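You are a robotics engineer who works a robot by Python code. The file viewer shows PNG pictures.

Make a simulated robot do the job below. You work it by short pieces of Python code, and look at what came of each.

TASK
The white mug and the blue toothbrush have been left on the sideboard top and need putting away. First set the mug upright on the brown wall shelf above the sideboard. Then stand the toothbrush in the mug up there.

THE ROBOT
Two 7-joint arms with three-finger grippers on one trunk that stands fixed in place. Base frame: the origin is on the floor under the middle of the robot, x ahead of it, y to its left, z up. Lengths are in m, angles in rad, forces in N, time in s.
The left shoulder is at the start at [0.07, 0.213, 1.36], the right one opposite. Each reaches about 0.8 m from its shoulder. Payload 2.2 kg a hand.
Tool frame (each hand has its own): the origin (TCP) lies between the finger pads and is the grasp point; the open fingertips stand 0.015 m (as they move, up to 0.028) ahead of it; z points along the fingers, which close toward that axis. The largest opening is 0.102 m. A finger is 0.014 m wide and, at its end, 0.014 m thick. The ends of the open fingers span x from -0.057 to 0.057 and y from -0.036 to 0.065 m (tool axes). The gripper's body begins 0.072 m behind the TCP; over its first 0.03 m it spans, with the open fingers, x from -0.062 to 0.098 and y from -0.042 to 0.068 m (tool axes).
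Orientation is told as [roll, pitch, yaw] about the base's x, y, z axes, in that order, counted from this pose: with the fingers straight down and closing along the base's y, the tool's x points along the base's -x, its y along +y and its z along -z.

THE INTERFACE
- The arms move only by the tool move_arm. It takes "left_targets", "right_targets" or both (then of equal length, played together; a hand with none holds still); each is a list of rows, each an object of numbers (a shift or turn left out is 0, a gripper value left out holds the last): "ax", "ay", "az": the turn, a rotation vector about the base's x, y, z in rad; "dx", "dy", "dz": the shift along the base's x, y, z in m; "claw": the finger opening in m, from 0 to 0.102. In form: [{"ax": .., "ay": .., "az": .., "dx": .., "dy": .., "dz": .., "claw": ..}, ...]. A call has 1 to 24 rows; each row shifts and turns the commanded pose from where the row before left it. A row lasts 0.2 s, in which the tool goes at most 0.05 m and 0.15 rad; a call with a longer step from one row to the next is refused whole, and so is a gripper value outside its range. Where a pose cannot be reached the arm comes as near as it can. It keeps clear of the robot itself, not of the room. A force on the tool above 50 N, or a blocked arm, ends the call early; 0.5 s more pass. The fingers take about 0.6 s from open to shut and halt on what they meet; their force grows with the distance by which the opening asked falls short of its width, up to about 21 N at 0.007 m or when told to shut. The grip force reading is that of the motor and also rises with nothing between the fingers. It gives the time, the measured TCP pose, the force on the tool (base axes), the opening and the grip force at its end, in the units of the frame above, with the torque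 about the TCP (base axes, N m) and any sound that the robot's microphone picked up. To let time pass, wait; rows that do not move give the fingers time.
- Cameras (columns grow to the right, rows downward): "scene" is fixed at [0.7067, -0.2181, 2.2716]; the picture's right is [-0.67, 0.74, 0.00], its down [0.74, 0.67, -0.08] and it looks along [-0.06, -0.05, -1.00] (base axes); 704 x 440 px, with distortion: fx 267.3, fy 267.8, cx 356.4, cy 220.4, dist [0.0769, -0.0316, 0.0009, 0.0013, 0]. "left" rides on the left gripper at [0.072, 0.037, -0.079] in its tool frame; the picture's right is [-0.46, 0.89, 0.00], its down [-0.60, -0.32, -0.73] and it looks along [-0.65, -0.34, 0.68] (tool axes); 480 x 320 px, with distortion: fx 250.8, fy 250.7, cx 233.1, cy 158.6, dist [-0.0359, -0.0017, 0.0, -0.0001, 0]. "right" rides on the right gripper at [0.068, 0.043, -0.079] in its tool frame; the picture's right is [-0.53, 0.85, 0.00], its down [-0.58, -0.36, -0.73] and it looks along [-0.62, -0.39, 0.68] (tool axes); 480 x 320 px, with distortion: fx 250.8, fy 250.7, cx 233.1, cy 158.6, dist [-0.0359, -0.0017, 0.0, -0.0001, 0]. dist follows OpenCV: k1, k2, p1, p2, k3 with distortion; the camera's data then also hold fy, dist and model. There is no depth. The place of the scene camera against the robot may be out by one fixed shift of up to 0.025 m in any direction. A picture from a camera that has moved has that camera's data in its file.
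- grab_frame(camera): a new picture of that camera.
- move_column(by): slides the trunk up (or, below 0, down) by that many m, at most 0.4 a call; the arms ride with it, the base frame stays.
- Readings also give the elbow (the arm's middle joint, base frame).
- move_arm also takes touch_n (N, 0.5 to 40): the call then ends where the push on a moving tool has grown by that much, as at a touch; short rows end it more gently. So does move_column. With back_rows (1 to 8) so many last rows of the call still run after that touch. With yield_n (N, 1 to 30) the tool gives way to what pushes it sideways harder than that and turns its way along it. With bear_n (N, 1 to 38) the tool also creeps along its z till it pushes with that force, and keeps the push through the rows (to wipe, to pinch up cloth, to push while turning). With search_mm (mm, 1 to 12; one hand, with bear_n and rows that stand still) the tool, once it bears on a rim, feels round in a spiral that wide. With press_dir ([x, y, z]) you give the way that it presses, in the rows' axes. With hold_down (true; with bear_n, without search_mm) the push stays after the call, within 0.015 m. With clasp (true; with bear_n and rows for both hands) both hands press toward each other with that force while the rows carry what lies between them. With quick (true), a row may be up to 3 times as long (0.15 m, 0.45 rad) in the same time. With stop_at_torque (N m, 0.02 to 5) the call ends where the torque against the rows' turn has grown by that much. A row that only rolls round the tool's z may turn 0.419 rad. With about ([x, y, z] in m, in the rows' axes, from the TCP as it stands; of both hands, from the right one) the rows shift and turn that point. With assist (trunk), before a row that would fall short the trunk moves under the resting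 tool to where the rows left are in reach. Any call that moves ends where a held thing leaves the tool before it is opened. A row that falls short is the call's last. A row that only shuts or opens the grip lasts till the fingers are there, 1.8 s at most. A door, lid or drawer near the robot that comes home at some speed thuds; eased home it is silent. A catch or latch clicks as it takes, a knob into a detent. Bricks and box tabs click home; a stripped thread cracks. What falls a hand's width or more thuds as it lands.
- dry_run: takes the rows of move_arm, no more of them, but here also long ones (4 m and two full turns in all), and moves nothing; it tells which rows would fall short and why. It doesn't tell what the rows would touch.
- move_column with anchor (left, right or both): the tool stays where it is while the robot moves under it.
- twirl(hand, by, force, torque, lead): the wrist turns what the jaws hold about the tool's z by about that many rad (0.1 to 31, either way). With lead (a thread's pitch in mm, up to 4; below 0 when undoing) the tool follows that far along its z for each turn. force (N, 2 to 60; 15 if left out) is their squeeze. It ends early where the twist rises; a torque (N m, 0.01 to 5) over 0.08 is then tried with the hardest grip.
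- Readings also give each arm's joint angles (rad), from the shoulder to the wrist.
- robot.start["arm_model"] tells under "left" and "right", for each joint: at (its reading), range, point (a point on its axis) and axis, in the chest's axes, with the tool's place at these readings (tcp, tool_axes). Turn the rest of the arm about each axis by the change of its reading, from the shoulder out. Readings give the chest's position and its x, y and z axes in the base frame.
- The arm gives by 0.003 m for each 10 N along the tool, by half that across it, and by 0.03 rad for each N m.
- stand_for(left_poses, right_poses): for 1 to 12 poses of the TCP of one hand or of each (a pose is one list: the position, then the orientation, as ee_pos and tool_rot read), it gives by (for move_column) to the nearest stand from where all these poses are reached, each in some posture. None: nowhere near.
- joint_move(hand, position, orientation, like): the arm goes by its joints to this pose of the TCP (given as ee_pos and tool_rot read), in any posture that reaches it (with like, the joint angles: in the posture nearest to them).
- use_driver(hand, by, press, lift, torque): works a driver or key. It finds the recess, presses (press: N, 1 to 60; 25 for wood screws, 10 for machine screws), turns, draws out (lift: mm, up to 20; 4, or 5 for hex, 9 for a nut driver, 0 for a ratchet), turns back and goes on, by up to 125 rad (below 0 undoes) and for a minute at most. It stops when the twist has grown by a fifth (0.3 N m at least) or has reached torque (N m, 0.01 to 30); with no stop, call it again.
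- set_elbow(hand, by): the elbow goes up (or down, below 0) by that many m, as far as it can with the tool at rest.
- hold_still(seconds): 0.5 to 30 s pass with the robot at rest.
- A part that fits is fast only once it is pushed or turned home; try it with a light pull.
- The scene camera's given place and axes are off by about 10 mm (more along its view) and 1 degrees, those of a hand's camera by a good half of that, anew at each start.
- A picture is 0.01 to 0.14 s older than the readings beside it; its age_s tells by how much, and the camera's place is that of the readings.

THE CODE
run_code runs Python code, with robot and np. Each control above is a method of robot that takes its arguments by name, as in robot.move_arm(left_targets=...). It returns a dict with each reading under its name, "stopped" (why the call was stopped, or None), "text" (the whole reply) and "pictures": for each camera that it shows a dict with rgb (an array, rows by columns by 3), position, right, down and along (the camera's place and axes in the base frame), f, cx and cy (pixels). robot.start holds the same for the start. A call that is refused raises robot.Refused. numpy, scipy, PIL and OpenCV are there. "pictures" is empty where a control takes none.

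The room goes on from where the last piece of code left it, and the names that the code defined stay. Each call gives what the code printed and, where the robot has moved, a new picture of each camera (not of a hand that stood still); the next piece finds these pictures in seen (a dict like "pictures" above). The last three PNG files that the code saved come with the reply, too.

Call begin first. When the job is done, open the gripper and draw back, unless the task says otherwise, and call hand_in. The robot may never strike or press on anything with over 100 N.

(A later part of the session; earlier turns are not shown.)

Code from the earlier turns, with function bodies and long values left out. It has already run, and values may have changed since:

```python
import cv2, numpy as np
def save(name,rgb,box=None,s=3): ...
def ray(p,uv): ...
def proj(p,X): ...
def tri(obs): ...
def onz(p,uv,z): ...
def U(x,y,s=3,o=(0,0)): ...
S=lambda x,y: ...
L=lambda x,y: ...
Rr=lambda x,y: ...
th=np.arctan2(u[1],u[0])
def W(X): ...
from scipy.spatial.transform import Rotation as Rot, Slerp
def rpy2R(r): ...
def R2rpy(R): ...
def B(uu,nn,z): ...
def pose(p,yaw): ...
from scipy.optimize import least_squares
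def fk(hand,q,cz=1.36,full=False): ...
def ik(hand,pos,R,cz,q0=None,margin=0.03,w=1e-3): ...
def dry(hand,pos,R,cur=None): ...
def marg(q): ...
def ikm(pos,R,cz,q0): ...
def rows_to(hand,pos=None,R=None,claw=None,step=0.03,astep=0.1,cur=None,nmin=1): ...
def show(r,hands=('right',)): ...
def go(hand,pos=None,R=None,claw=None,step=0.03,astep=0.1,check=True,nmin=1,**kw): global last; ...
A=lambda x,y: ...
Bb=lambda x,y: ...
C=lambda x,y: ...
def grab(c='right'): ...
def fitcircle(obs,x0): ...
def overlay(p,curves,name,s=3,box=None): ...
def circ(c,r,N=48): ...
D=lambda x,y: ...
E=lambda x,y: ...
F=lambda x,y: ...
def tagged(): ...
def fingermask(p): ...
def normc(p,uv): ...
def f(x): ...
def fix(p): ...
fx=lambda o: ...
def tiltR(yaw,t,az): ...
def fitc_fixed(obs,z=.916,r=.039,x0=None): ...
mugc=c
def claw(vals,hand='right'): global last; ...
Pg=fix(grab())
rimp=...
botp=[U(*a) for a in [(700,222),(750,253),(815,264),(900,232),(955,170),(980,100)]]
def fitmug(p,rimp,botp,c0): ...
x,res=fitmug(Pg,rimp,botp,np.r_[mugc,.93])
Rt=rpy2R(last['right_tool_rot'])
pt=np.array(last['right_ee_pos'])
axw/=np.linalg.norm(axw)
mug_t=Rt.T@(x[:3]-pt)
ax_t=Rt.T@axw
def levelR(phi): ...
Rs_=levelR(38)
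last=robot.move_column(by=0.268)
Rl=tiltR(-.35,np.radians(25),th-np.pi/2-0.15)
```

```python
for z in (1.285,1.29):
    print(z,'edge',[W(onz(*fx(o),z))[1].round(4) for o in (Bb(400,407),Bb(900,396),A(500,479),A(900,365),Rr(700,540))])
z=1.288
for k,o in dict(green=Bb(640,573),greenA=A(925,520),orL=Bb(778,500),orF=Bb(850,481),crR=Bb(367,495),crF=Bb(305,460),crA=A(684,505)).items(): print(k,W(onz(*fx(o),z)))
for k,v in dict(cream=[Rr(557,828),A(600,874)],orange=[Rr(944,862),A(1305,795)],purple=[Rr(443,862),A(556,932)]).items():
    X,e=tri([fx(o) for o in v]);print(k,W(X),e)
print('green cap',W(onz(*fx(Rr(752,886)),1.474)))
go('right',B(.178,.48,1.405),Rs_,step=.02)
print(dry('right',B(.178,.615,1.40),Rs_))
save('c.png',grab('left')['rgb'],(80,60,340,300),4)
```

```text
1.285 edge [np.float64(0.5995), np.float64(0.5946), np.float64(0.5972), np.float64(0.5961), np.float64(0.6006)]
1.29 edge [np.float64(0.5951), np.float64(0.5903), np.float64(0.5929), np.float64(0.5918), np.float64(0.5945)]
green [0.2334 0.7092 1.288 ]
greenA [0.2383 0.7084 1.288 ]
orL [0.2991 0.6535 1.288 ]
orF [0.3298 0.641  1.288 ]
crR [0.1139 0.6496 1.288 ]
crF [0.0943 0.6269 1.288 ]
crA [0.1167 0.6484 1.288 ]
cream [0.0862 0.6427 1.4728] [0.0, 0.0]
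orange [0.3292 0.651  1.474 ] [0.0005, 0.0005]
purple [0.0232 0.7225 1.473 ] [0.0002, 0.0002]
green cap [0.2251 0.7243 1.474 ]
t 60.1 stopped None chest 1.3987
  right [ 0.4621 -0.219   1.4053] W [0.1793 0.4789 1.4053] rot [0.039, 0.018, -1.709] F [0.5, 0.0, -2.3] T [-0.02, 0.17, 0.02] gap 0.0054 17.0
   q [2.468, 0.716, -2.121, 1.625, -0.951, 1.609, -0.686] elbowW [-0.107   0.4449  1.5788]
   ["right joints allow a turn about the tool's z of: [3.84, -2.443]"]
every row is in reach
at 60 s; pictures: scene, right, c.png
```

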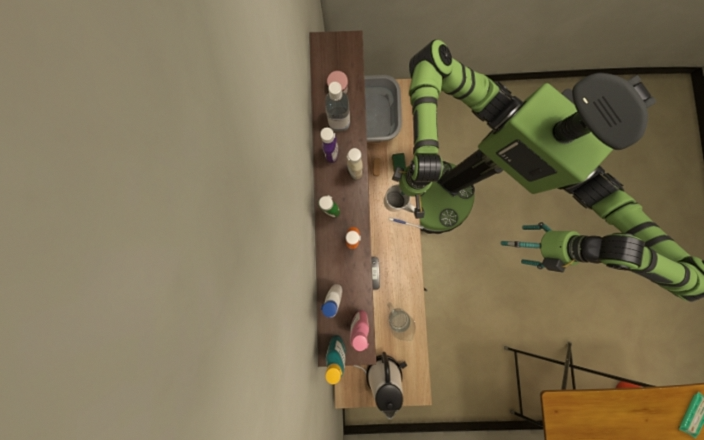

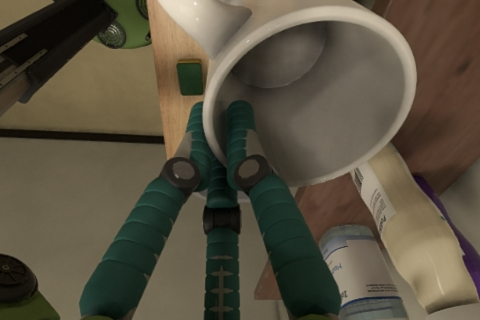

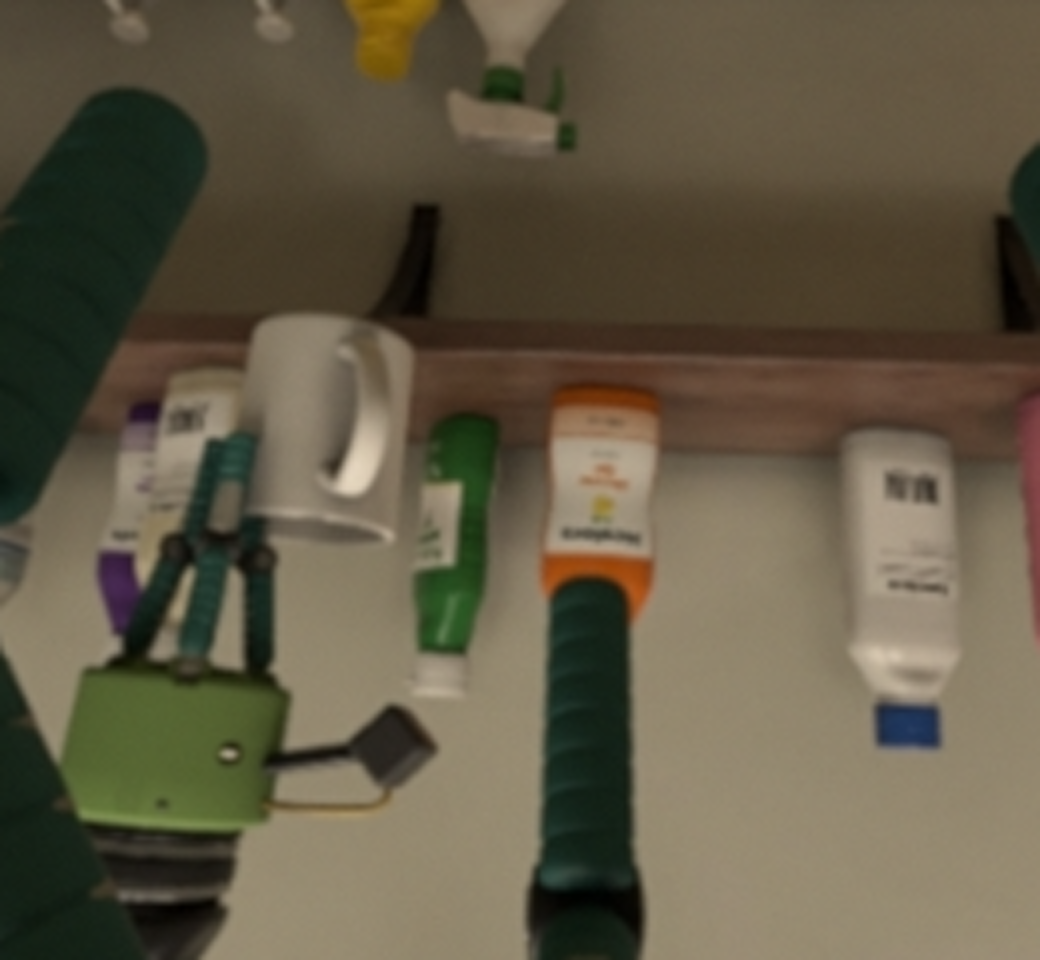

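```python
go('right',B(.179,.575,1.40),Rs_,step=.012)
save('b.png',grab('scene')['rgb'],(300,130,440,270),6)
save('c.png',grab('left')['rgb'],(80,60,340,300),4)
```

```text
t 62.6 stopped None chest 1.3987
  right [ 0.5281 -0.2902  1.399 ] W [0.1771 0.576  1.399 ] rot [0.05, 0.025, -1.707] F [0.5, 0.1, -3.0] T [-0.01, 0.1, -0.01] gap 0.0054 17.4
   q [2.33, 0.698, -2.131, 1.267, -1.04, 1.663, -0.99] elbowW [-0.0851  0.4611  1.5581]
   ["right joints allow a turn about the tool's z of: [4.014, -2.094]"]
at 63 s; pictures: scene, right, b.png, c.png
```

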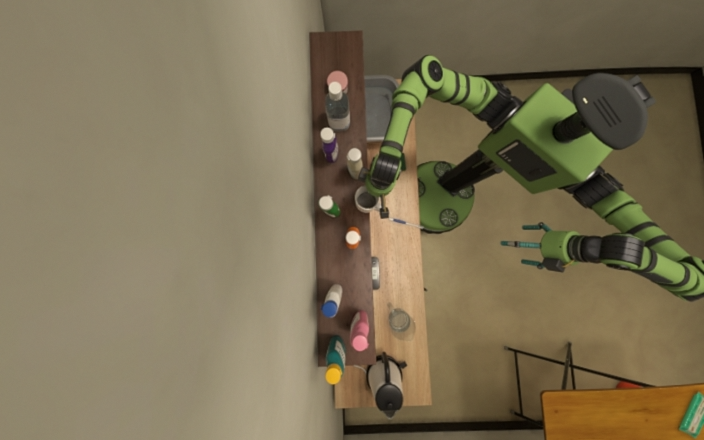

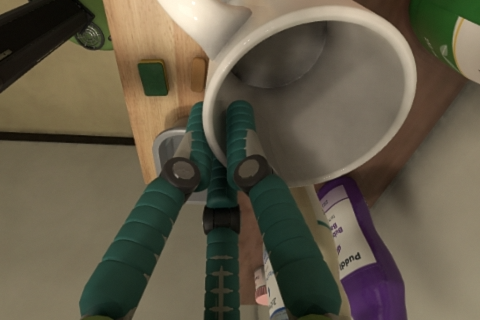

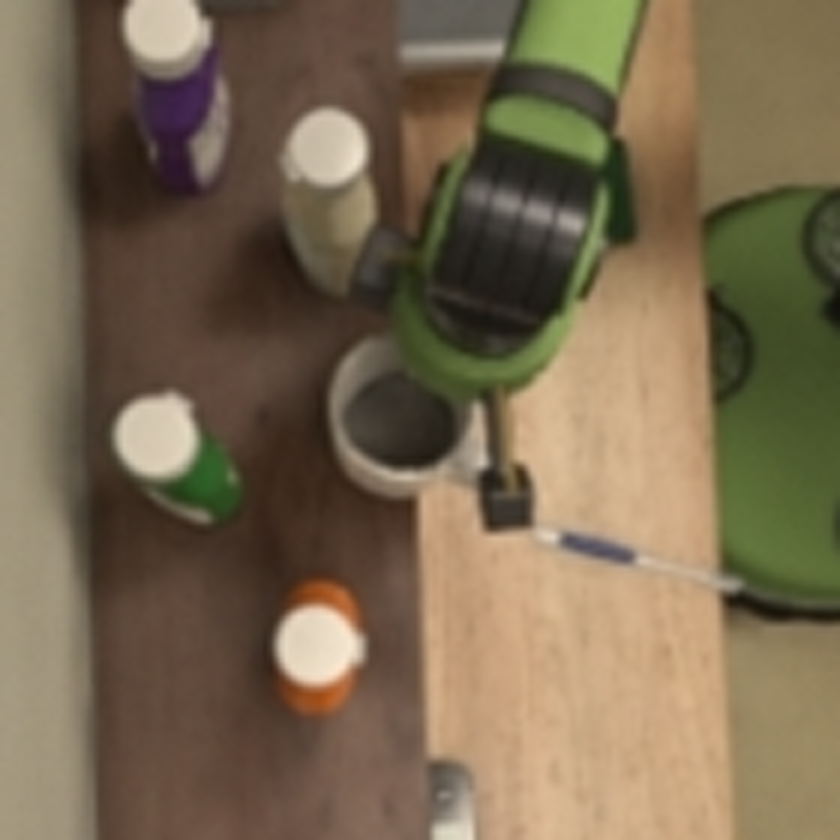

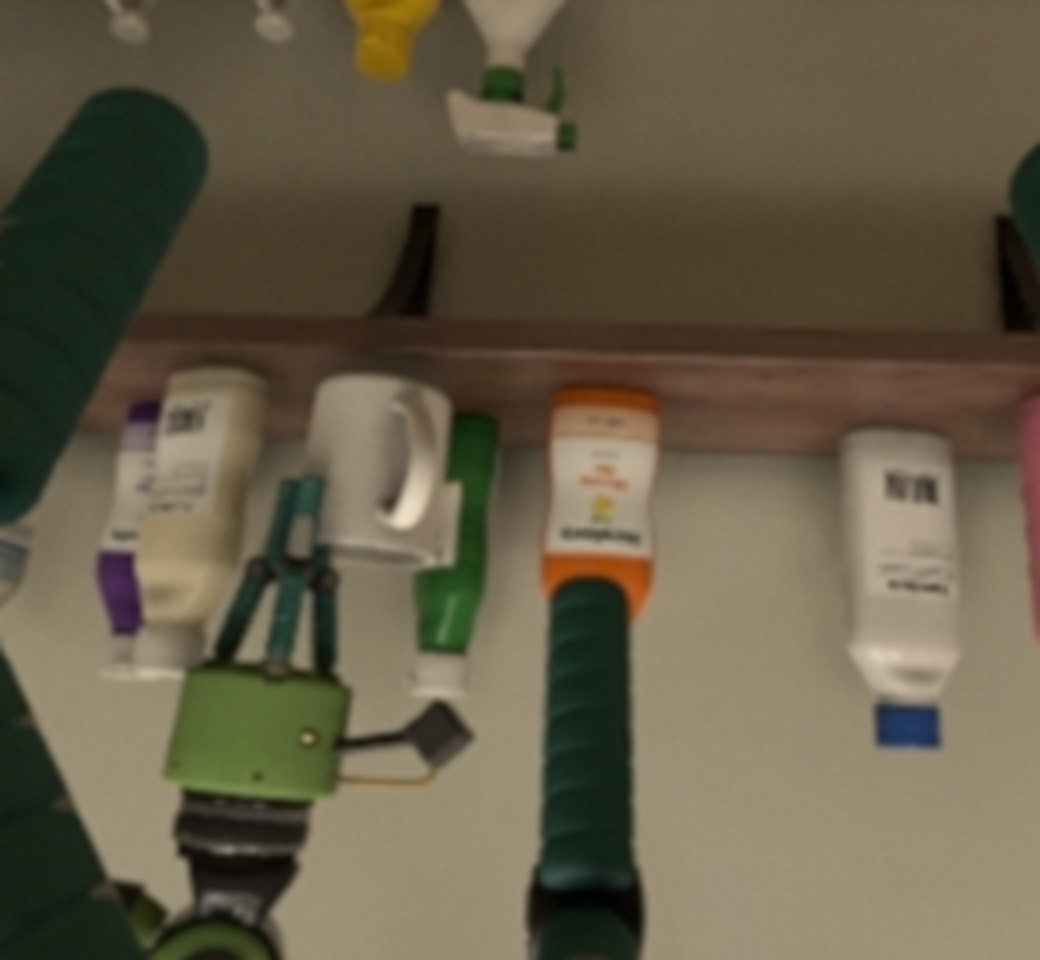

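```python
go('right',B(.183,.615,1.392),Rs_,step=.008)
last=robot.hold_still(seconds=.6);show(last)
last=robot.move_arm(right_targets=[dict(dz=-.0012)]*18,touch_n=2.5);show(last)
last=robot.hold_still(seconds=.8);show(last)
print('mug centre',W(np.array(last['right_ee_pos'])+rpy2R(last['right_tool_rot'])@mug_t))
save('b.png',grab('scene')['rgb'],(300,130,440,270),6)
save('c.png',grab('left')['rgb'],(80,60,340,300),4)
```

```text
t 64.3 stopped None chest 1.3987
  right [ 0.5587 -0.3127  1.3928] W [0.1834 0.6134 1.3928] rot [0.05, 0.025, -1.707] F [-0.6, 0.0, -3.6] T [-0.03, 0.09, 0.01] gap 0.0054 17.3
   q [2.243, 0.644, -2.126, 1.058, -1.061, 1.679, -1.127] elbowW [-0.0628  0.4627  1.5478]
   ["right joints allow a turn about the tool's z of: [4.189, -1.92]"]
t 64.9 stopped None chest 1.3987
  right [ 0.5587 -0.3127  1.3929] W [0.1834 0.6134 1.3929] rot [0.05, 0.025, -1.707] F [0.1, -0.3, -2.4] T [-0.01, 0.07, 0.0] gap 0.0054 17.4
   q [2.244, 0.644, -2.128, 1.059, -1.061, 1.677, -1.126] elbowW [-0.0605  0.4634  1.5475]
t 68.6 stopped stopped in row 16 (right hand): the force on the tool changed by as much as was asked; the commanded pose now lies on the row's line, as far along as the tool got chest 1.398
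  right [ 0.5608 -0.3129  1.3784] W [0.1848 0.615  1.3784] rot [0.05, 0.025, -1.707] F [1.1, -0.3, -1.8] T [0.0, 0.1, 0.0] gap 0.0054 17.3
   q [2.244, 0.648, -2.168, 1.082, -1.042, 1.637, -1.127] elbowW [-0.0609  0.4644  1.5445]
   ["right joints allow a turn about the tool's z of: [4.189, -1.92]", "stopped in row 16 (right hand): the force on the tool changed by as much as was asked; the commanded pose now lies on the row's line, as far along as the tool got"]
t 69.4 stopped None chest 1.3981
  right [ 0.5608 -0.3129  1.3784] W [0.1848 0.615  1.3784] rot [0.05, 0.025, -1.707] F [-0.7, -0.3, -1.8] T [0.03, 0.13, -0.01] gap 0.0054 17.1
   q [2.244, 0.648, -2.168, 1.084, -1.042, 1.635, -1.127] elbowW [-0.0609  0.4644  1.5445]
mug centre [0.2137 0.6454 1.3868]
at 69 s; pictures: scene, right, b.png, c.png
```

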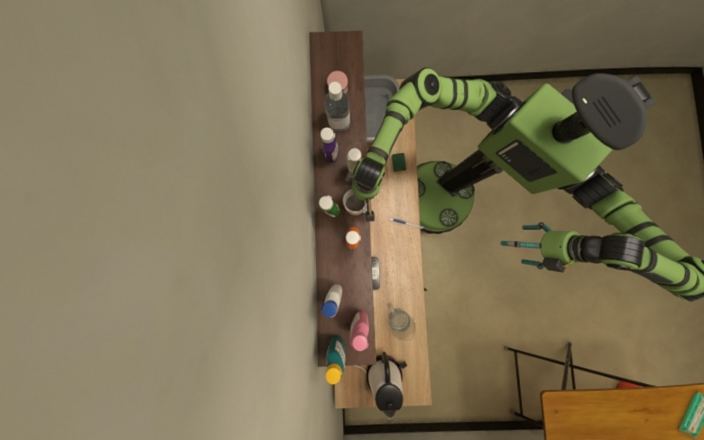

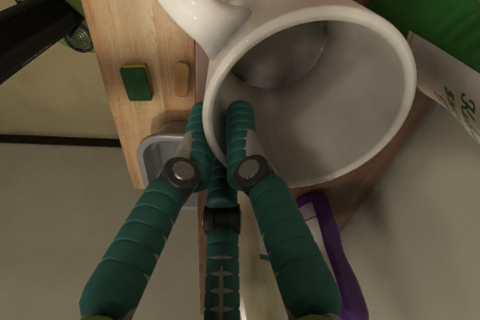

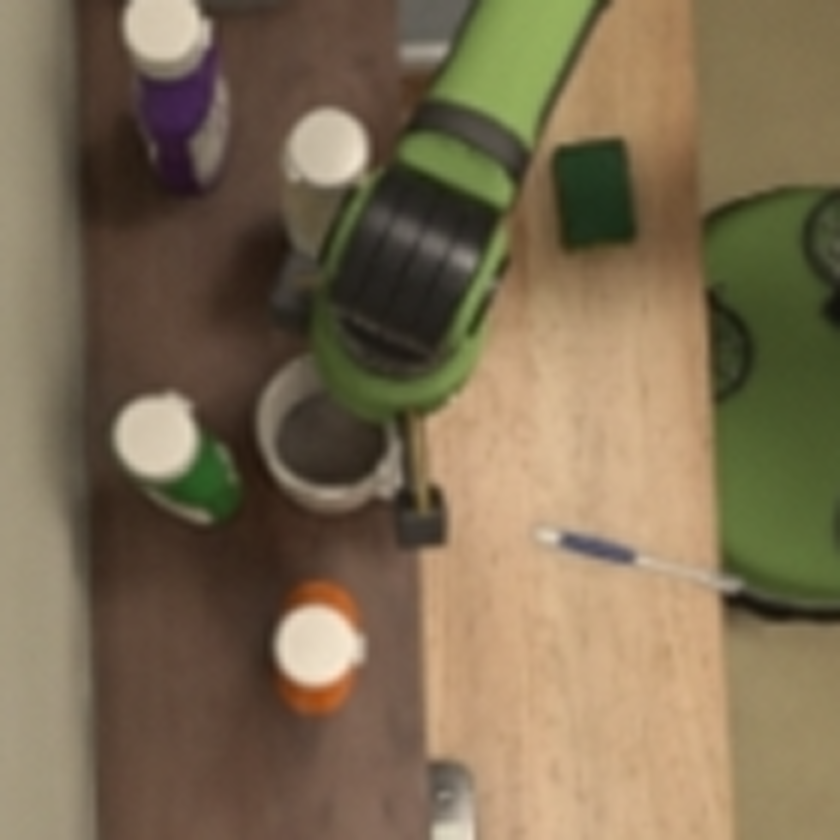

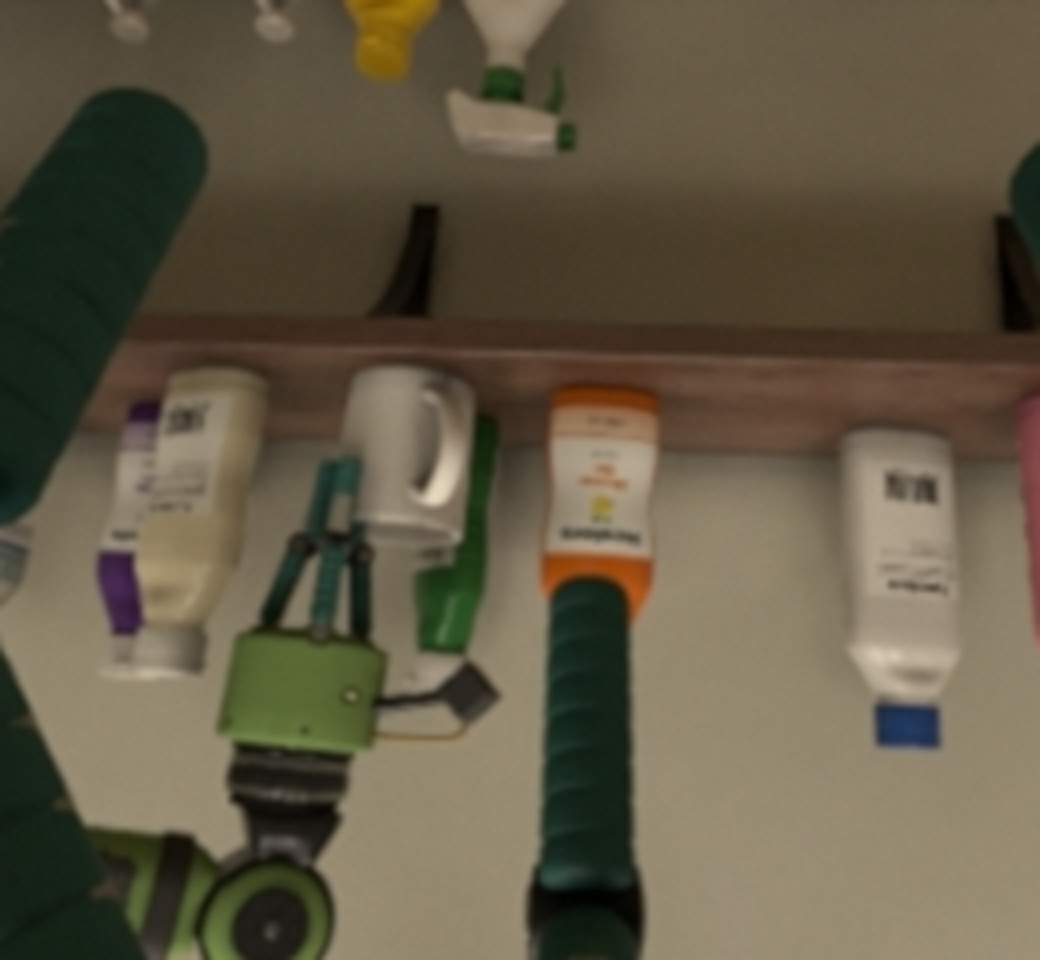

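```python
last=robot.move_arm(right_targets=[dict(dz=-.0005),dict(dz=-.0005)])
last=robot.hold_still(seconds=1.0);show(last)
```

```text
t 71.0 stopped None chest 1.3981
  right [ 0.5606 -0.3128  1.3784] W [0.1847 0.6148 1.3784] rot [0.05, 0.022, -1.706] F [-0.4, 0.0, -0.7] T [-0.08, 0.1, -0.02] gap 0.0054 16.7
   q [2.244, 0.649, -2.169, 1.084, -1.044, 1.634, -1.127] elbowW [-0.0602  0.4646  1.544 ]
at 71 s; pictures: scene
```

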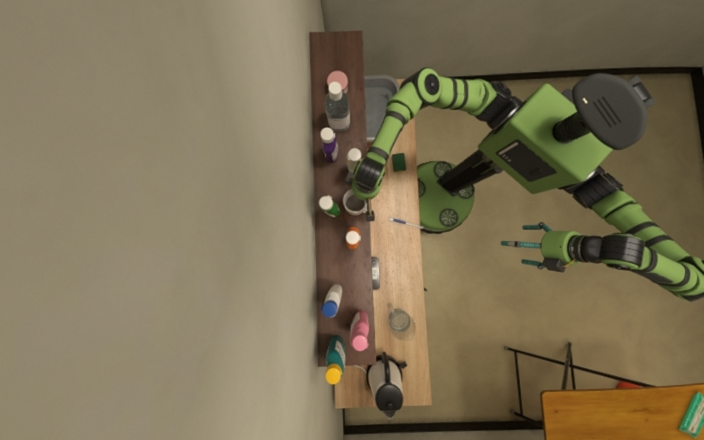

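```python
claw([.006,.010,.015,.021,.028,.034,.034,.034])
save('a.png',grab()['rgb'],None,2)
go('right',np.array(last['right_ee_pos'])+[0,0,.052],None,step=.008)
save('c.png',grab('left')['rgb'],(80,60,340,300),4)
```

```text
t 72.7 stopped None chest 1.3981
  right [ 0.5593 -0.3138  1.3774] W [0.1831 0.6146 1.3774] rot [0.05, 0.022, -1.706] F [-0.2, -0.8, 0.1] T [-0.02, 0.01, 0.04] gap 0.0317 0.1
   q [2.243, 0.649, -2.169, 1.086, -1.045, 1.632, -1.126] elbowW [-0.0602  0.4646  1.544 ]
   ["right joints allow a turn about the tool's z of: [4.189, -1.92]"]
t 74.6 stopped None chest 1.3969
  right [ 0.5581 -0.3127  1.4301] W [0.183  0.613  1.4301] rot [0.05, 0.024, -1.706] F [0.5, 0.2, -0.4] T [-0.02, 0.01, -0.03] gap 0.0317 0.1
   q [2.276, 0.572, -2.133, 0.913, -1.028, 1.765, -1.19] elbowW [-0.0458  0.4518  1.5575]
   ["right joints allow a turn about the tool's z of: [4.189, -1.745]"]
at 75 s; pictures: scene, right, a.png, c.png
```

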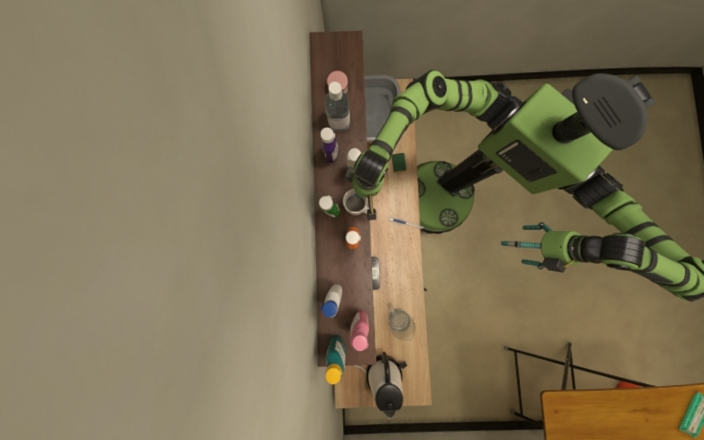

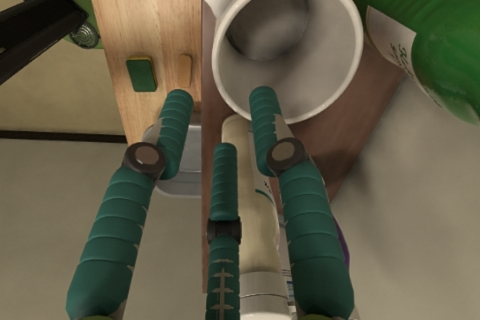

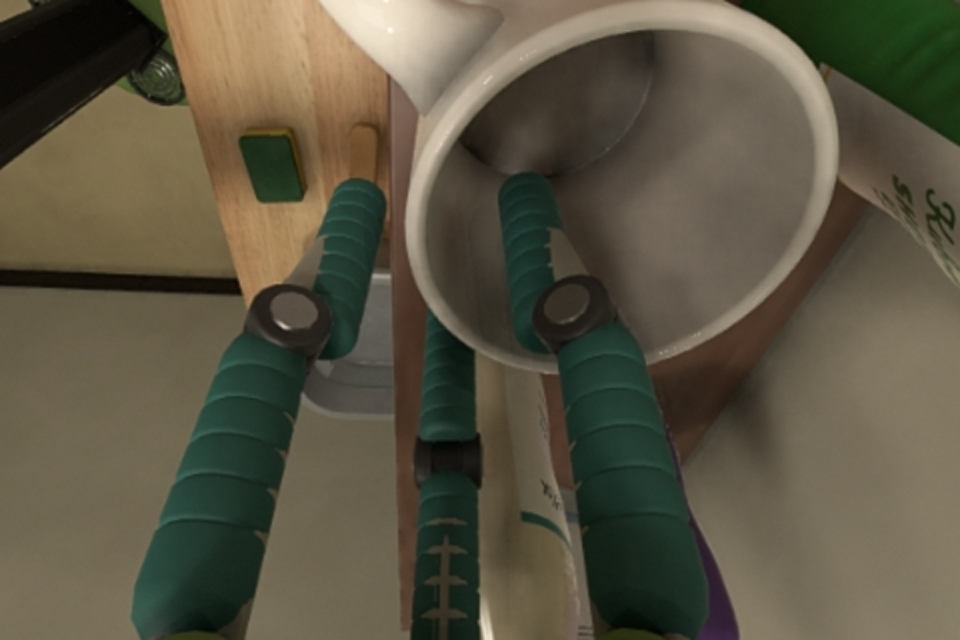

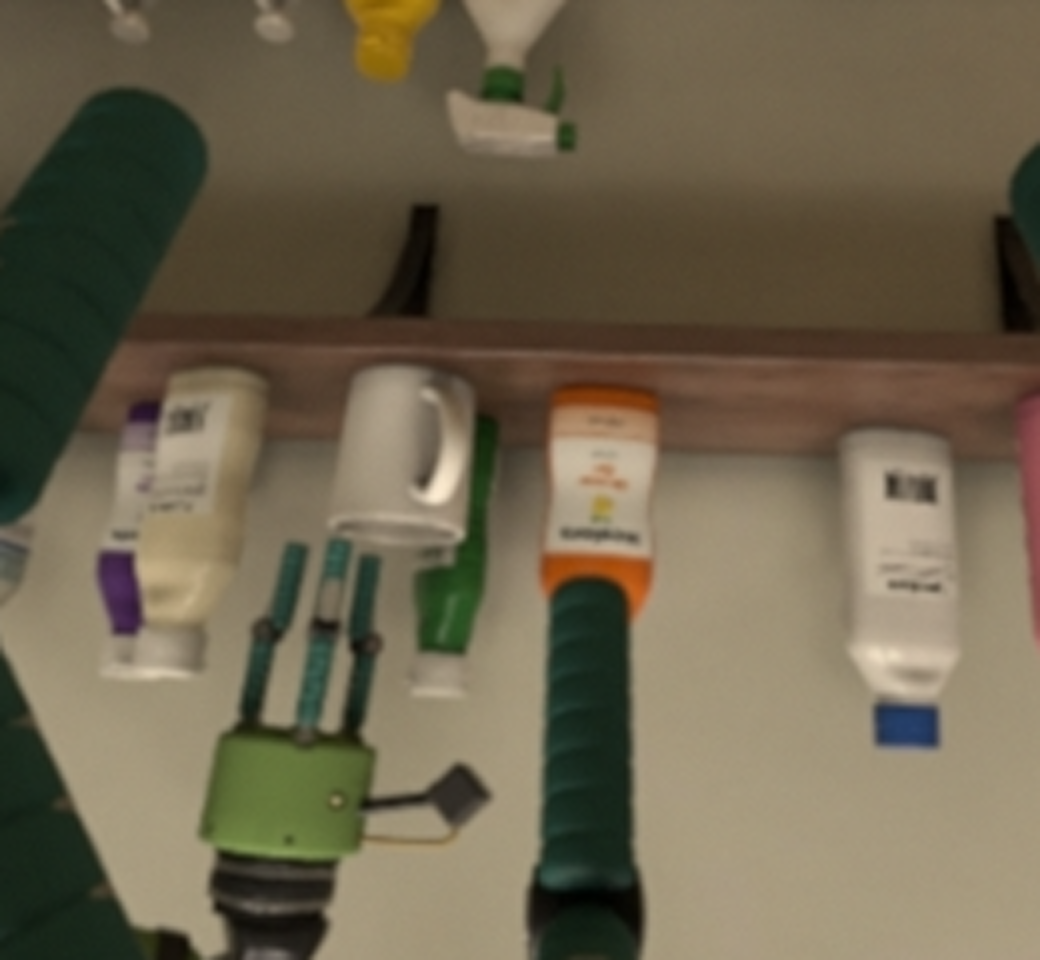

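```python
go('right',B(.19,.48,1.44),None,step=.015)
go('right',B(.24,.44,1.43),rpy2R([0,0,-.3]),step=.02,claw=.09)
Pshelf=fix(grab())
overlay(Pshelf,[(circ(B(.2137,.6454,1.386),.039),(255,0,0))],'a.png')
go('right',B(.29,.34,1.28),rpy2R([0,0,-.6]))
go('left',B(.50,.10,1.40),rpy2R([0,0,-.3]))
```

```text
t 77.1 stopped None chest 1.3966
  right [ 0.4735 -0.2141  1.4367] W [0.1909 0.4833 1.4367] rot [0.052, 0.024, -1.706] F [0.0, -0.8, -1.0] T [0.02, 0.03, -0.01] gap 0.0317 0.0
   q [2.477, 0.648, -2.091, 1.489, -0.92, 1.676, -0.731] elbowW [-0.0888  0.4355  1.5893]
   ["right joints allow a turn about the tool's z of: [3.84, -2.443]"]
t 80.6 stopped None chest 1.3971
  right [ 0.4766 -0.1445  1.4336] W [0.2416 0.4355 1.4336] rot [-0.004, 0.002, -0.303] F [0.3, -0.1, 0.1] T [-0.04, 0.0, 0.01] gap 0.0876 0.1
   q [2.278, 0.504, -1.827, 1.391, -0.986, 1.789, -1.97] elbowW [-0.0231  0.439   1.571 ]
   ["right joints allow a turn about the tool's z of: [5.236, -1.047]"]
t 82.7 stopped None chest 1.3982
  right [ 0.4448 -0.0432  1.2776] W [0.2893 0.3406 1.2776] rot [0.002, -0.004, -0.599] F [0.3, 1.1, 0.4] T [0.03, 0.0, 0.0] gap 0.0876 0.2
   q [2.121, 0.349, -1.957, 1.724, -1.08, 1.34, -1.326] elbowW [0.0301 0.4384 1.5392]
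   ["right joints allow a turn about the tool's z of: [4.712, -1.745]"]
t 84.5 stopped None chest 1.3983
  left [0.4274 0.2768 1.3999] W [0.4995 0.0988 1.3999] rot [0.003, 0.003, -0.301] F [-0.3, 0.7, 0.1] T [0.0, 0.03, 0.01] gap 0.0999 0.0
   q [2.361, 0.941, -1.911, 1.717, -1.08, 1.82, -2.684] elbowW [ 0.4627 -0.162   1.5335]
   ["left joints allow a turn about the tool's z of: [0.349, -5.934]"]
at 84 s; pictures: scene, right, left, a.png
```

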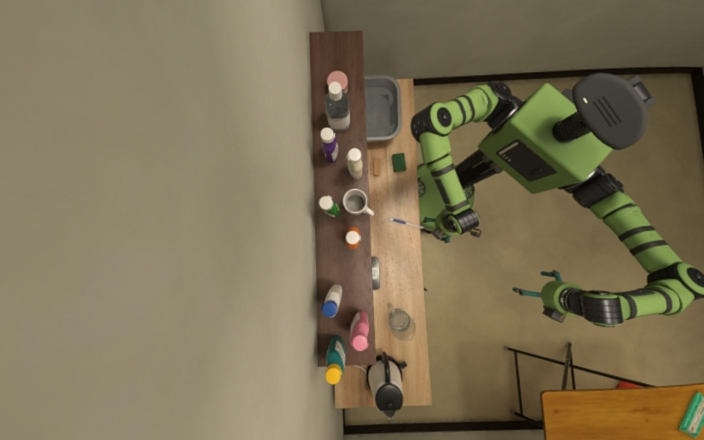

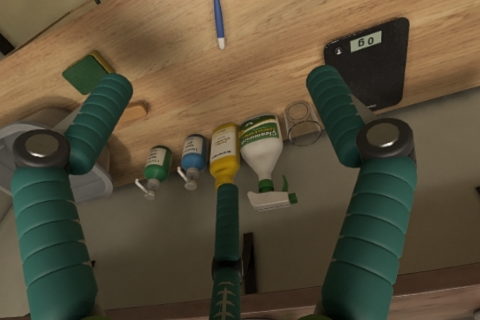

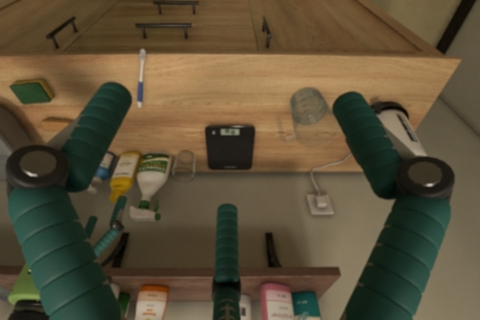

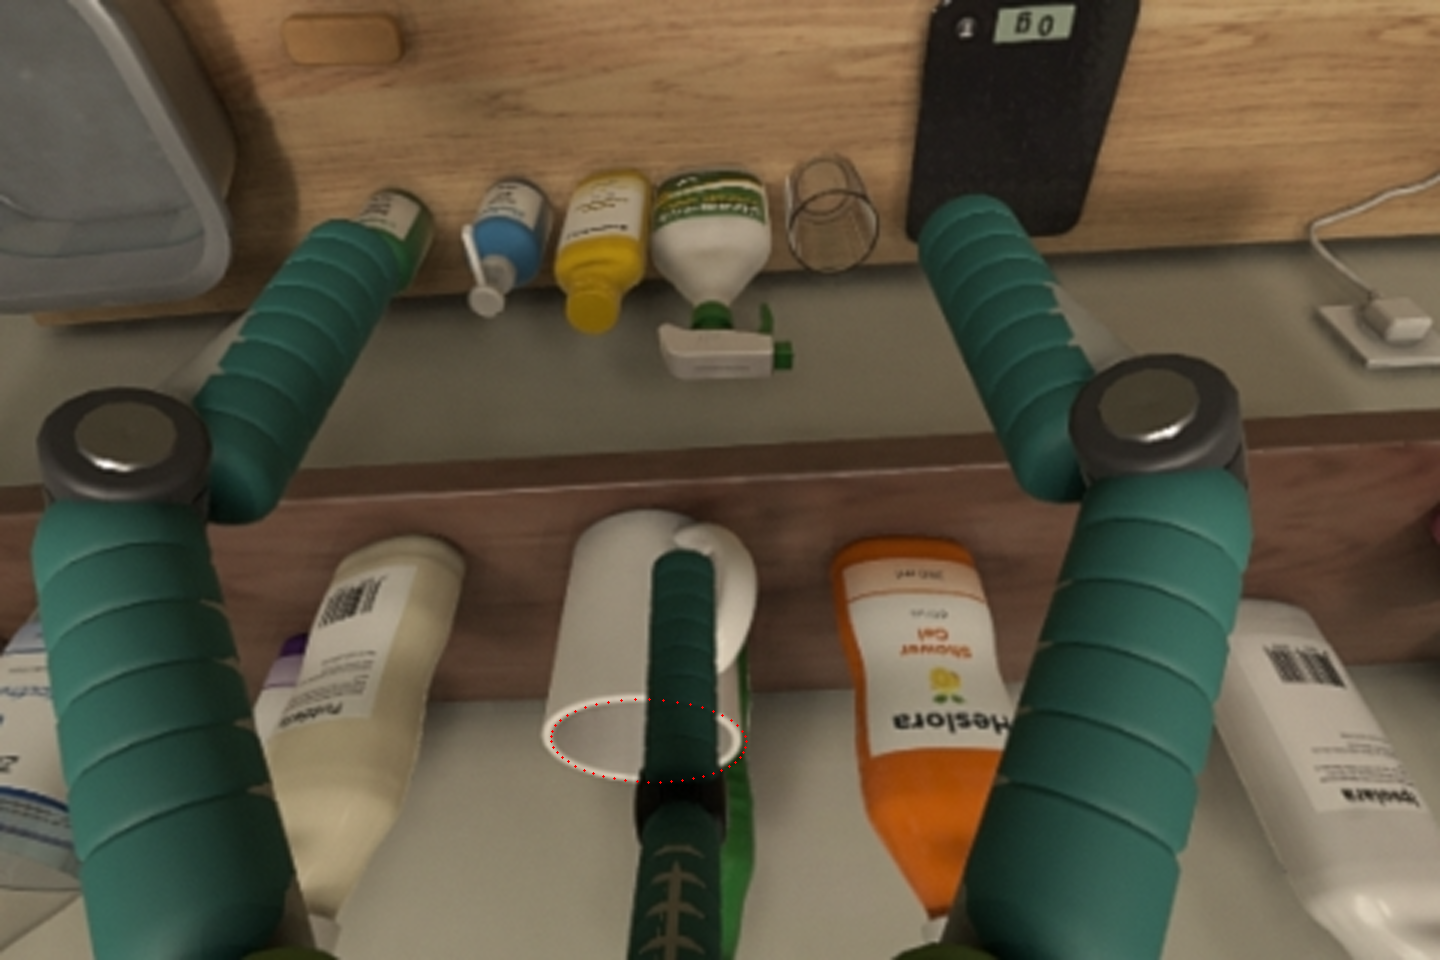

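```python
last=robot.move_column(by=-0.28);show(last)
def dirW(az,el): 
    az,el=np.radians(az),np.radians(el);return B(np.sin(az)*np.cos(el),np.cos(az)*np.cos(el),np.sin(el))
def toolR(b,azz,psi):
    h=dirW(azz,0);z=h-np.array([0,0,1])*(h@b)/b[2];z/=np.linalg.norm(z)
    c=np.cross(z,b);ps=np.radians(psi)
    x=np.cos(ps)*b-np.sin(ps)*c;y=np.cross(z,x);return np.array([x,y,z]).T
b_fin=dirW(-45,66)
for psi in (0,60):
  for azz in (0,15):
    R=toolR(b_fin,azz,psi);p=B(.195,.665,1.42)-R[:,2]*.021
    for q0 in ([2,.5,-2,1.5,-1,.6,1.5],[1,.5,-1,1.5,1,-.6,0],[1.5,.5,-1.6,1.5,-2,.8,2.5],[.8,.3,-.5,1.8,0,.8,0]):
        q,e=ik('right',p,R,1.36,np.array(q0,float));print(psi,azz,q.round(2),round(e,4),W(fk('right',q,1.36,True)[2][3]))
```

```text
t 88.5 stopped None chest 1.1168
  right [ 0.4445 -0.0425  0.9967] W [0.2895 0.3399 0.9967] rot [0.002, -0.004, -0.599] F [-0.2, -0.4, -0.3] T [0.02, 0.02, 0.01] gap 0.0876 0.0
   q [2.126, 0.347, -1.962, 1.723, -1.075, 1.337, -1.332] elbowW [0.0307 0.4358 1.2607]
0 0 [ 2.58  0.49 -2.54  1.83 -2.06  1.41  2.23] 0.0 [-0.0679  0.4078  1.5801]
0 0 [ 1.94  0.79 -1.62  1.83  0.58 -1.88 -1.33] 0.0 [-0.0759  0.4924  1.4426]
0 0 [ 2.21  0.74 -1.98  1.83 -2.36  1.75  1.99] 0.0 [-0.083   0.4725  1.4952]
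0 0 [ 1.06 -0.37  0.22  1.83  2.08  1.43  0.32] 0.0 [0.1614 0.309  1.2462]
0 15 [ 2.45  0.87 -2.27  2.03 -2.46  1.42  2.1 ] 0.0 [-0.1406  0.4608  1.5114]
0 15 [ 1.75  0.98 -1.39  2.03  0.44 -1.67 -1.44] 0.0 [-0.1283  0.5009  1.398 ]
0 15 [ 2.08  0.98 -1.81  2.03 -2.59  1.58  1.88] 0.0 [-0.1394  0.4888  1.448 ]
0 15 [-0.42  2.54  0.45  2.03  0.81 -1.19 -0.78] 0.0 [-0.1185  0.407   1.582 ]
60 0 [ 2.58  0.49 -2.54  1.83 -2.06  1.41  1.19] 0.0 [-0.0679  0.4079  1.58  ]
60 0 [ 1.06 -0.37  0.22  1.83  2.08  1.43 -0.72] 0.0 [0.1613 0.309  1.2461]
60 0 [ 2.42  0.64 -2.28  1.83 -2.2   1.59  1.07] 0.0 [-0.0802  0.4445  1.5404]
60 0 [ 1.06 -0.37  0.22  1.83  2.08  1.43 -0.72] 0.0 [0.1613 0.309  1.2461]
60 15 [ 2.63  0.73 -2.54  2.03 -2.38  1.29  1.21] 0.0 [-0.1309  0.4317  1.5546]
60 15 [ 0.94 -0.15  0.15  2.03  2.54  1.53 -0.76] 0.0 [0.1162 0.3519 1.2073]
60 15 [ 2.38  0.9  -2.19  2.03 -2.48  1.46  1.01] 0.0 [-0.1416  0.4676  1.4987]
60 15 [ 0.95 -0.21  0.19  2.03  2.51  1.5  -0.81] 0.0 [0.1267 0.34   1.2112]
at 88 s; pictures: scene, right, left
```

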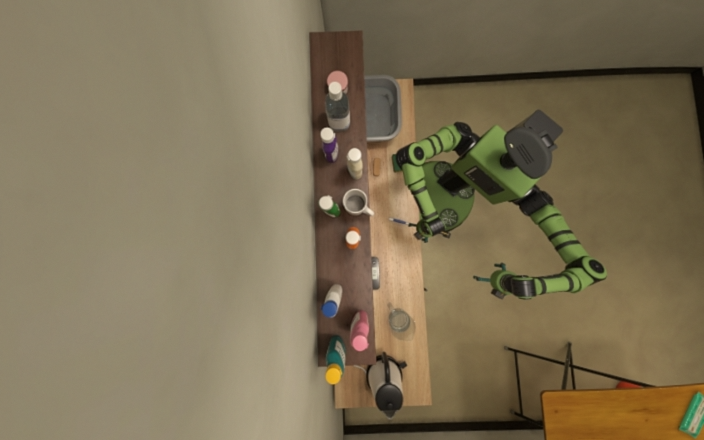

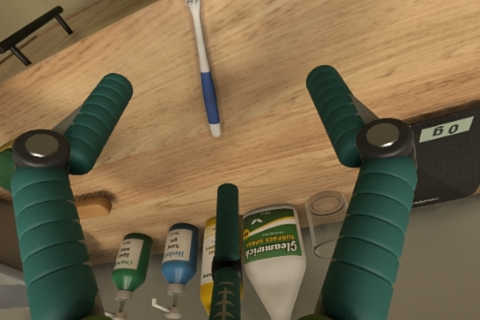

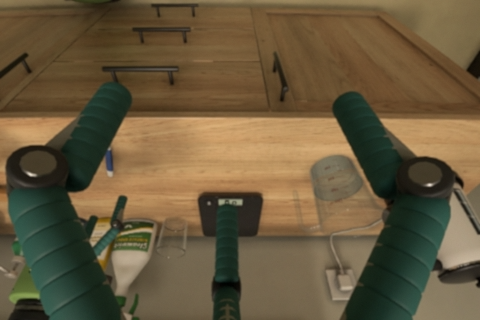

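```python
go('right',B(.33,.37,.90),rpy2R([0,0,-1.55]),claw=.07);robot.hold_still(seconds=.5);Q1=fix(grab())
go('right',B(.265,.32,.90),rpy2R([0,0,-.02]));robot.hold_still(seconds=.5);Q2=fix(grab())
save('a.png',Q1['rgb']);save('b.png',Q2['rgb'])
```

```text
t 90.9 stopped None chest 1.118
  right [ 0.4953 -0.0357  0.899 ] W [0.3307 0.3704 0.899 ] rot [-0.003, 0.003, -1.554] F [0.2, -0.5, -0.4] T [0.01, -0.03, -0.02] gap 0.0673 0.1
   q [1.976, 0.202, -2.171, 1.517, -1.094, 1.126, -0.506] elbowW [0.0786 0.4258 1.2206]
   ["right joints allow a turn about the tool's z of: [3.665, -2.443]"]
t 95.0 stopped None chest 1.1186
  right [ 0.4131 -0.0459  0.9027] W [0.2646 0.3205 0.9027] rot [0.002, -0.005, -0.016] F [0.9, 0.1, -0.8] T [0.02, 0.02, 0.03] gap 0.0673 0.1
   q [1.965, 0.367, -2.03, 1.915, -1.311, 1.168, -1.716] elbowW [0.0434 0.4506 1.2175]
   ["right joints allow a turn about the tool's z of: [5.061, -1.222]"]
at 95 s; pictures: scene, right, a.png, b.png
```

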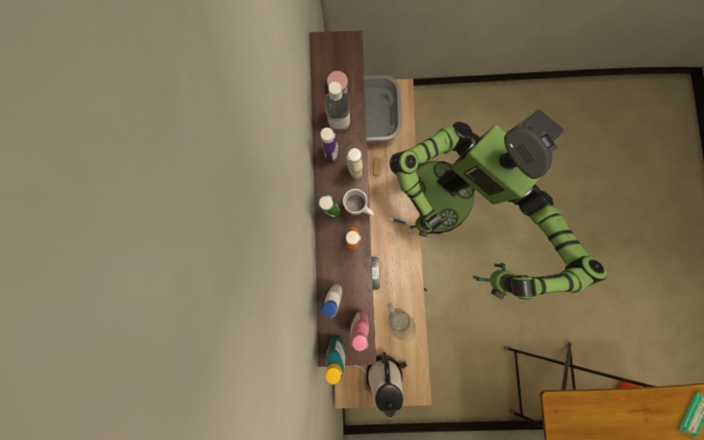

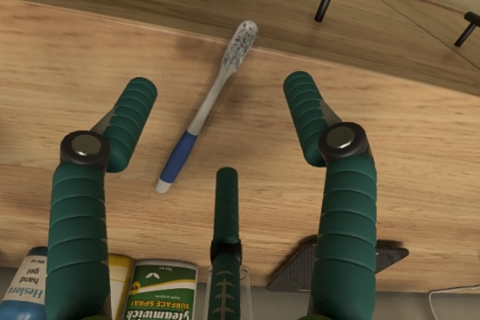

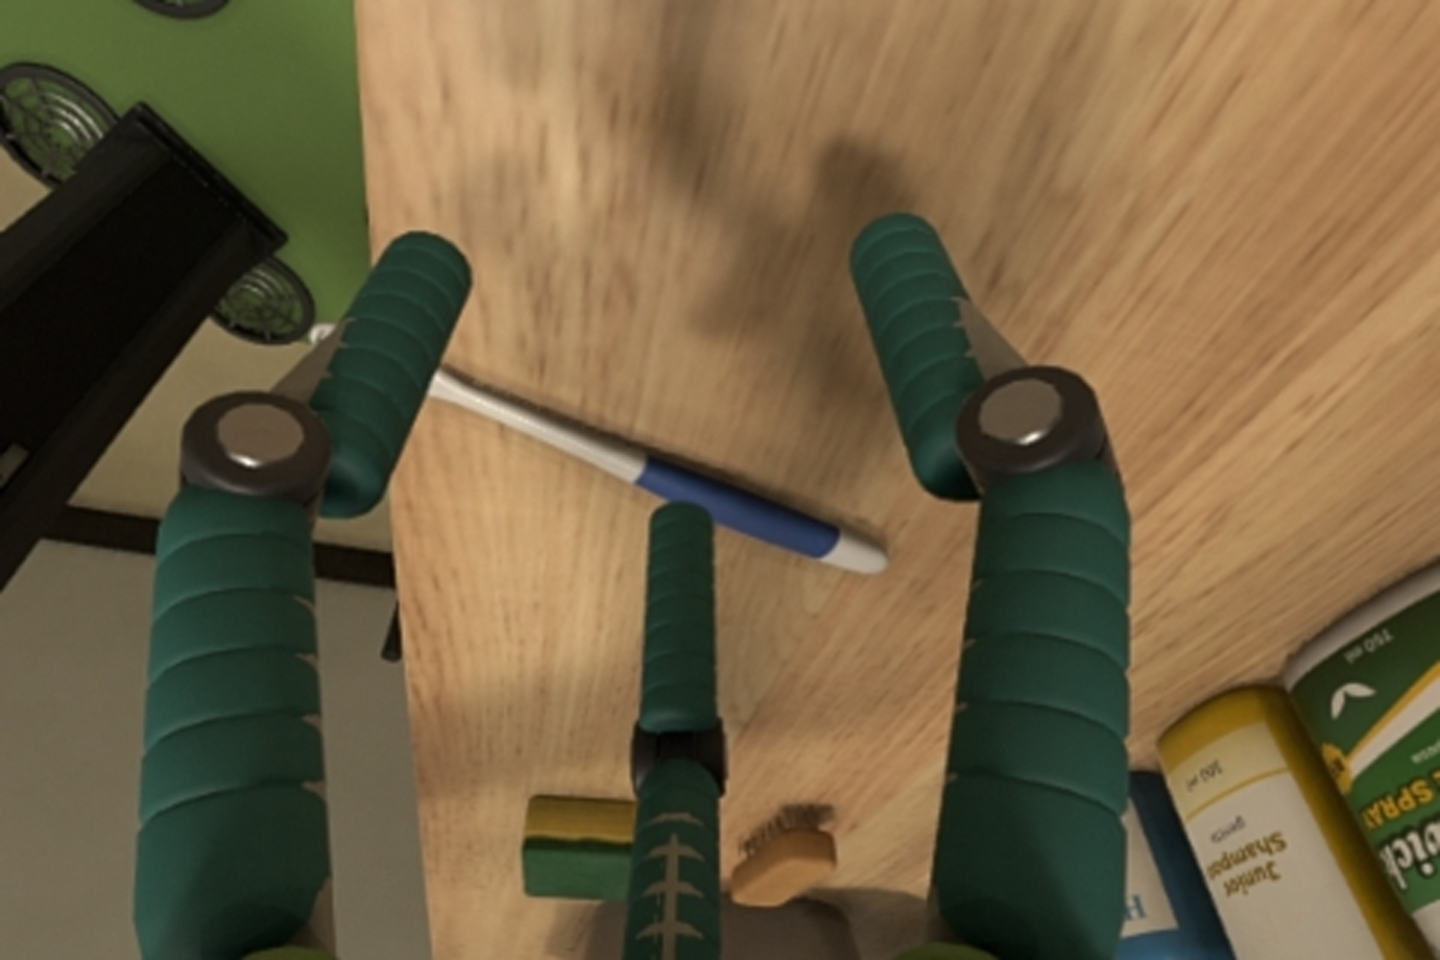

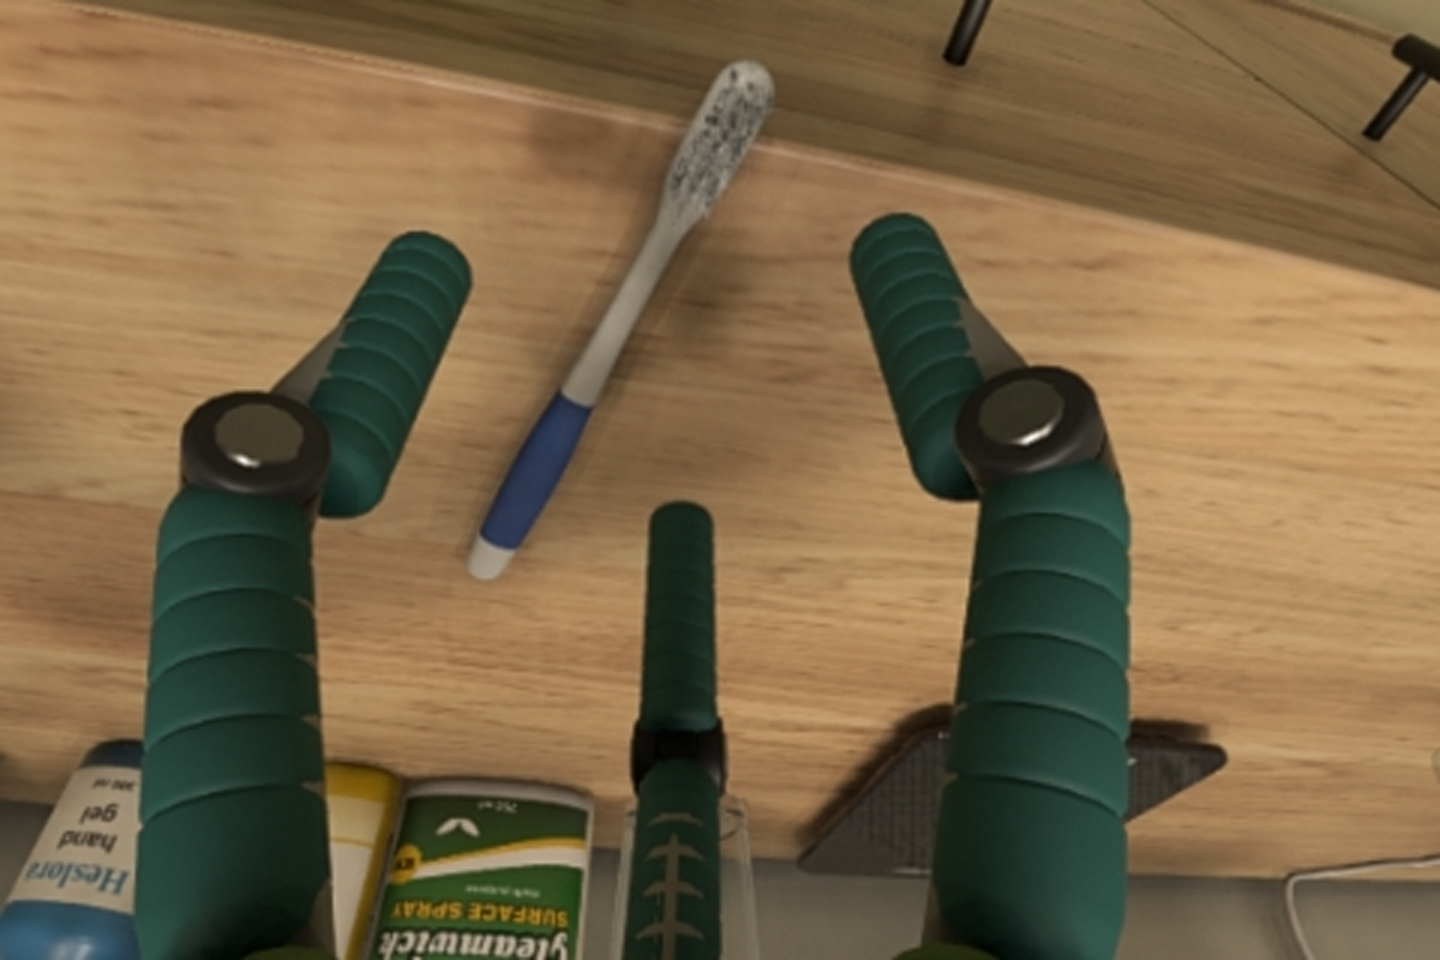

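```python
G=lambda x,y:(Q1,U(x,y));H=lambda x,y:(Q2,U(x,y))
res={}
for k,v in dict(end=[G(887,563),H(480,579)],b1=[G(830,545),H(498,543)],b2=[G(642,470),H(577,399)],head=[G(308,332),H(753,62)]).items():
    X,e=tri(v);res[k]=X;print(k,X,W(X),e)
# centre line: planes through two image points in Q2, rays of Q1
def line_hit(p1,uv,p2,uva,uvb):
    o,d=ray(p1,uv);o2,a=ray(p2,uva);_,b=ray(p2,uvb);nn=np.cross(a,b);return o+d*((o2-o)@nn)/(d@nn)
for xy in [(460,393),(500,410),(560,435),(620,460),(760,518)]:
    X=line_hit(Q1,U(*xy),Q2,U(662,247),U(577,399));print(xy,W(X),'d',np.linalg.norm(X-res['end']))
for a,b in [((637,260),(662,272)),((605,315),(631,328)),((563,392),(592,406)),((512,465),(555,482))]:
    pa_,pb_=onz(Q2,U(*a),.825),onz(Q2,U(*b),.825);m=(pa_+pb_)/2;print('w',np.linalg.norm(pa_-pb_),W(m),np.linalg.norm(m-res['end']))
print('edge',W(onz(Q2,U(600,112),.82)),W(onz(Q1,U(360,100),.82)))
```

```text
end [ 0.4892 -0.1805  0.8259] [0.2256 0.4701 0.8259] [0.0016, 0.0016]
b1 [ 0.4769 -0.1595  0.827 ] [0.2313 0.4465 0.827 ] [0.0014, 0.0014]
b2 [ 0.4433 -0.0976  0.8261] [0.2503 0.3787 0.8261] [0.0011, 0.0011]
head [ 0.3965 -0.0138  0.8226] [0.2751 0.2859 0.8226] [0.0014, 0.0014]
(460, 393) [0.2661 0.324  0.8237] d 0.1516680564097656
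(500, 410) [0.2629 0.3351 0.8241] d 0.14010855640127642
(560, 435) [0.2579 0.3525 0.8244] d 0.12199749220776879
(620, 460) [0.2527 0.3709 0.8248] d 0.10279847990142321
(760, 518) [0.239  0.4189 0.8257] d 0.05298265937921086
w 0.0066457137337793855 [0.2622 0.3355 0.825 ] 0.13947424201600853
w 0.007429375787461494 [0.2572 0.3529 0.825 ] 0.12140793075510464
w 0.009072734228721986 [0.25   0.3809 0.825 ] 0.09244285733819375
w 0.014231464477561996 [0.2401 0.414  0.825 ] 0.057969198083365564
edge [0.2458 0.3045 0.82  ] [0.3383 0.3003 0.82  ]
at 95 s; pictures: none, as the robot has not moved
```

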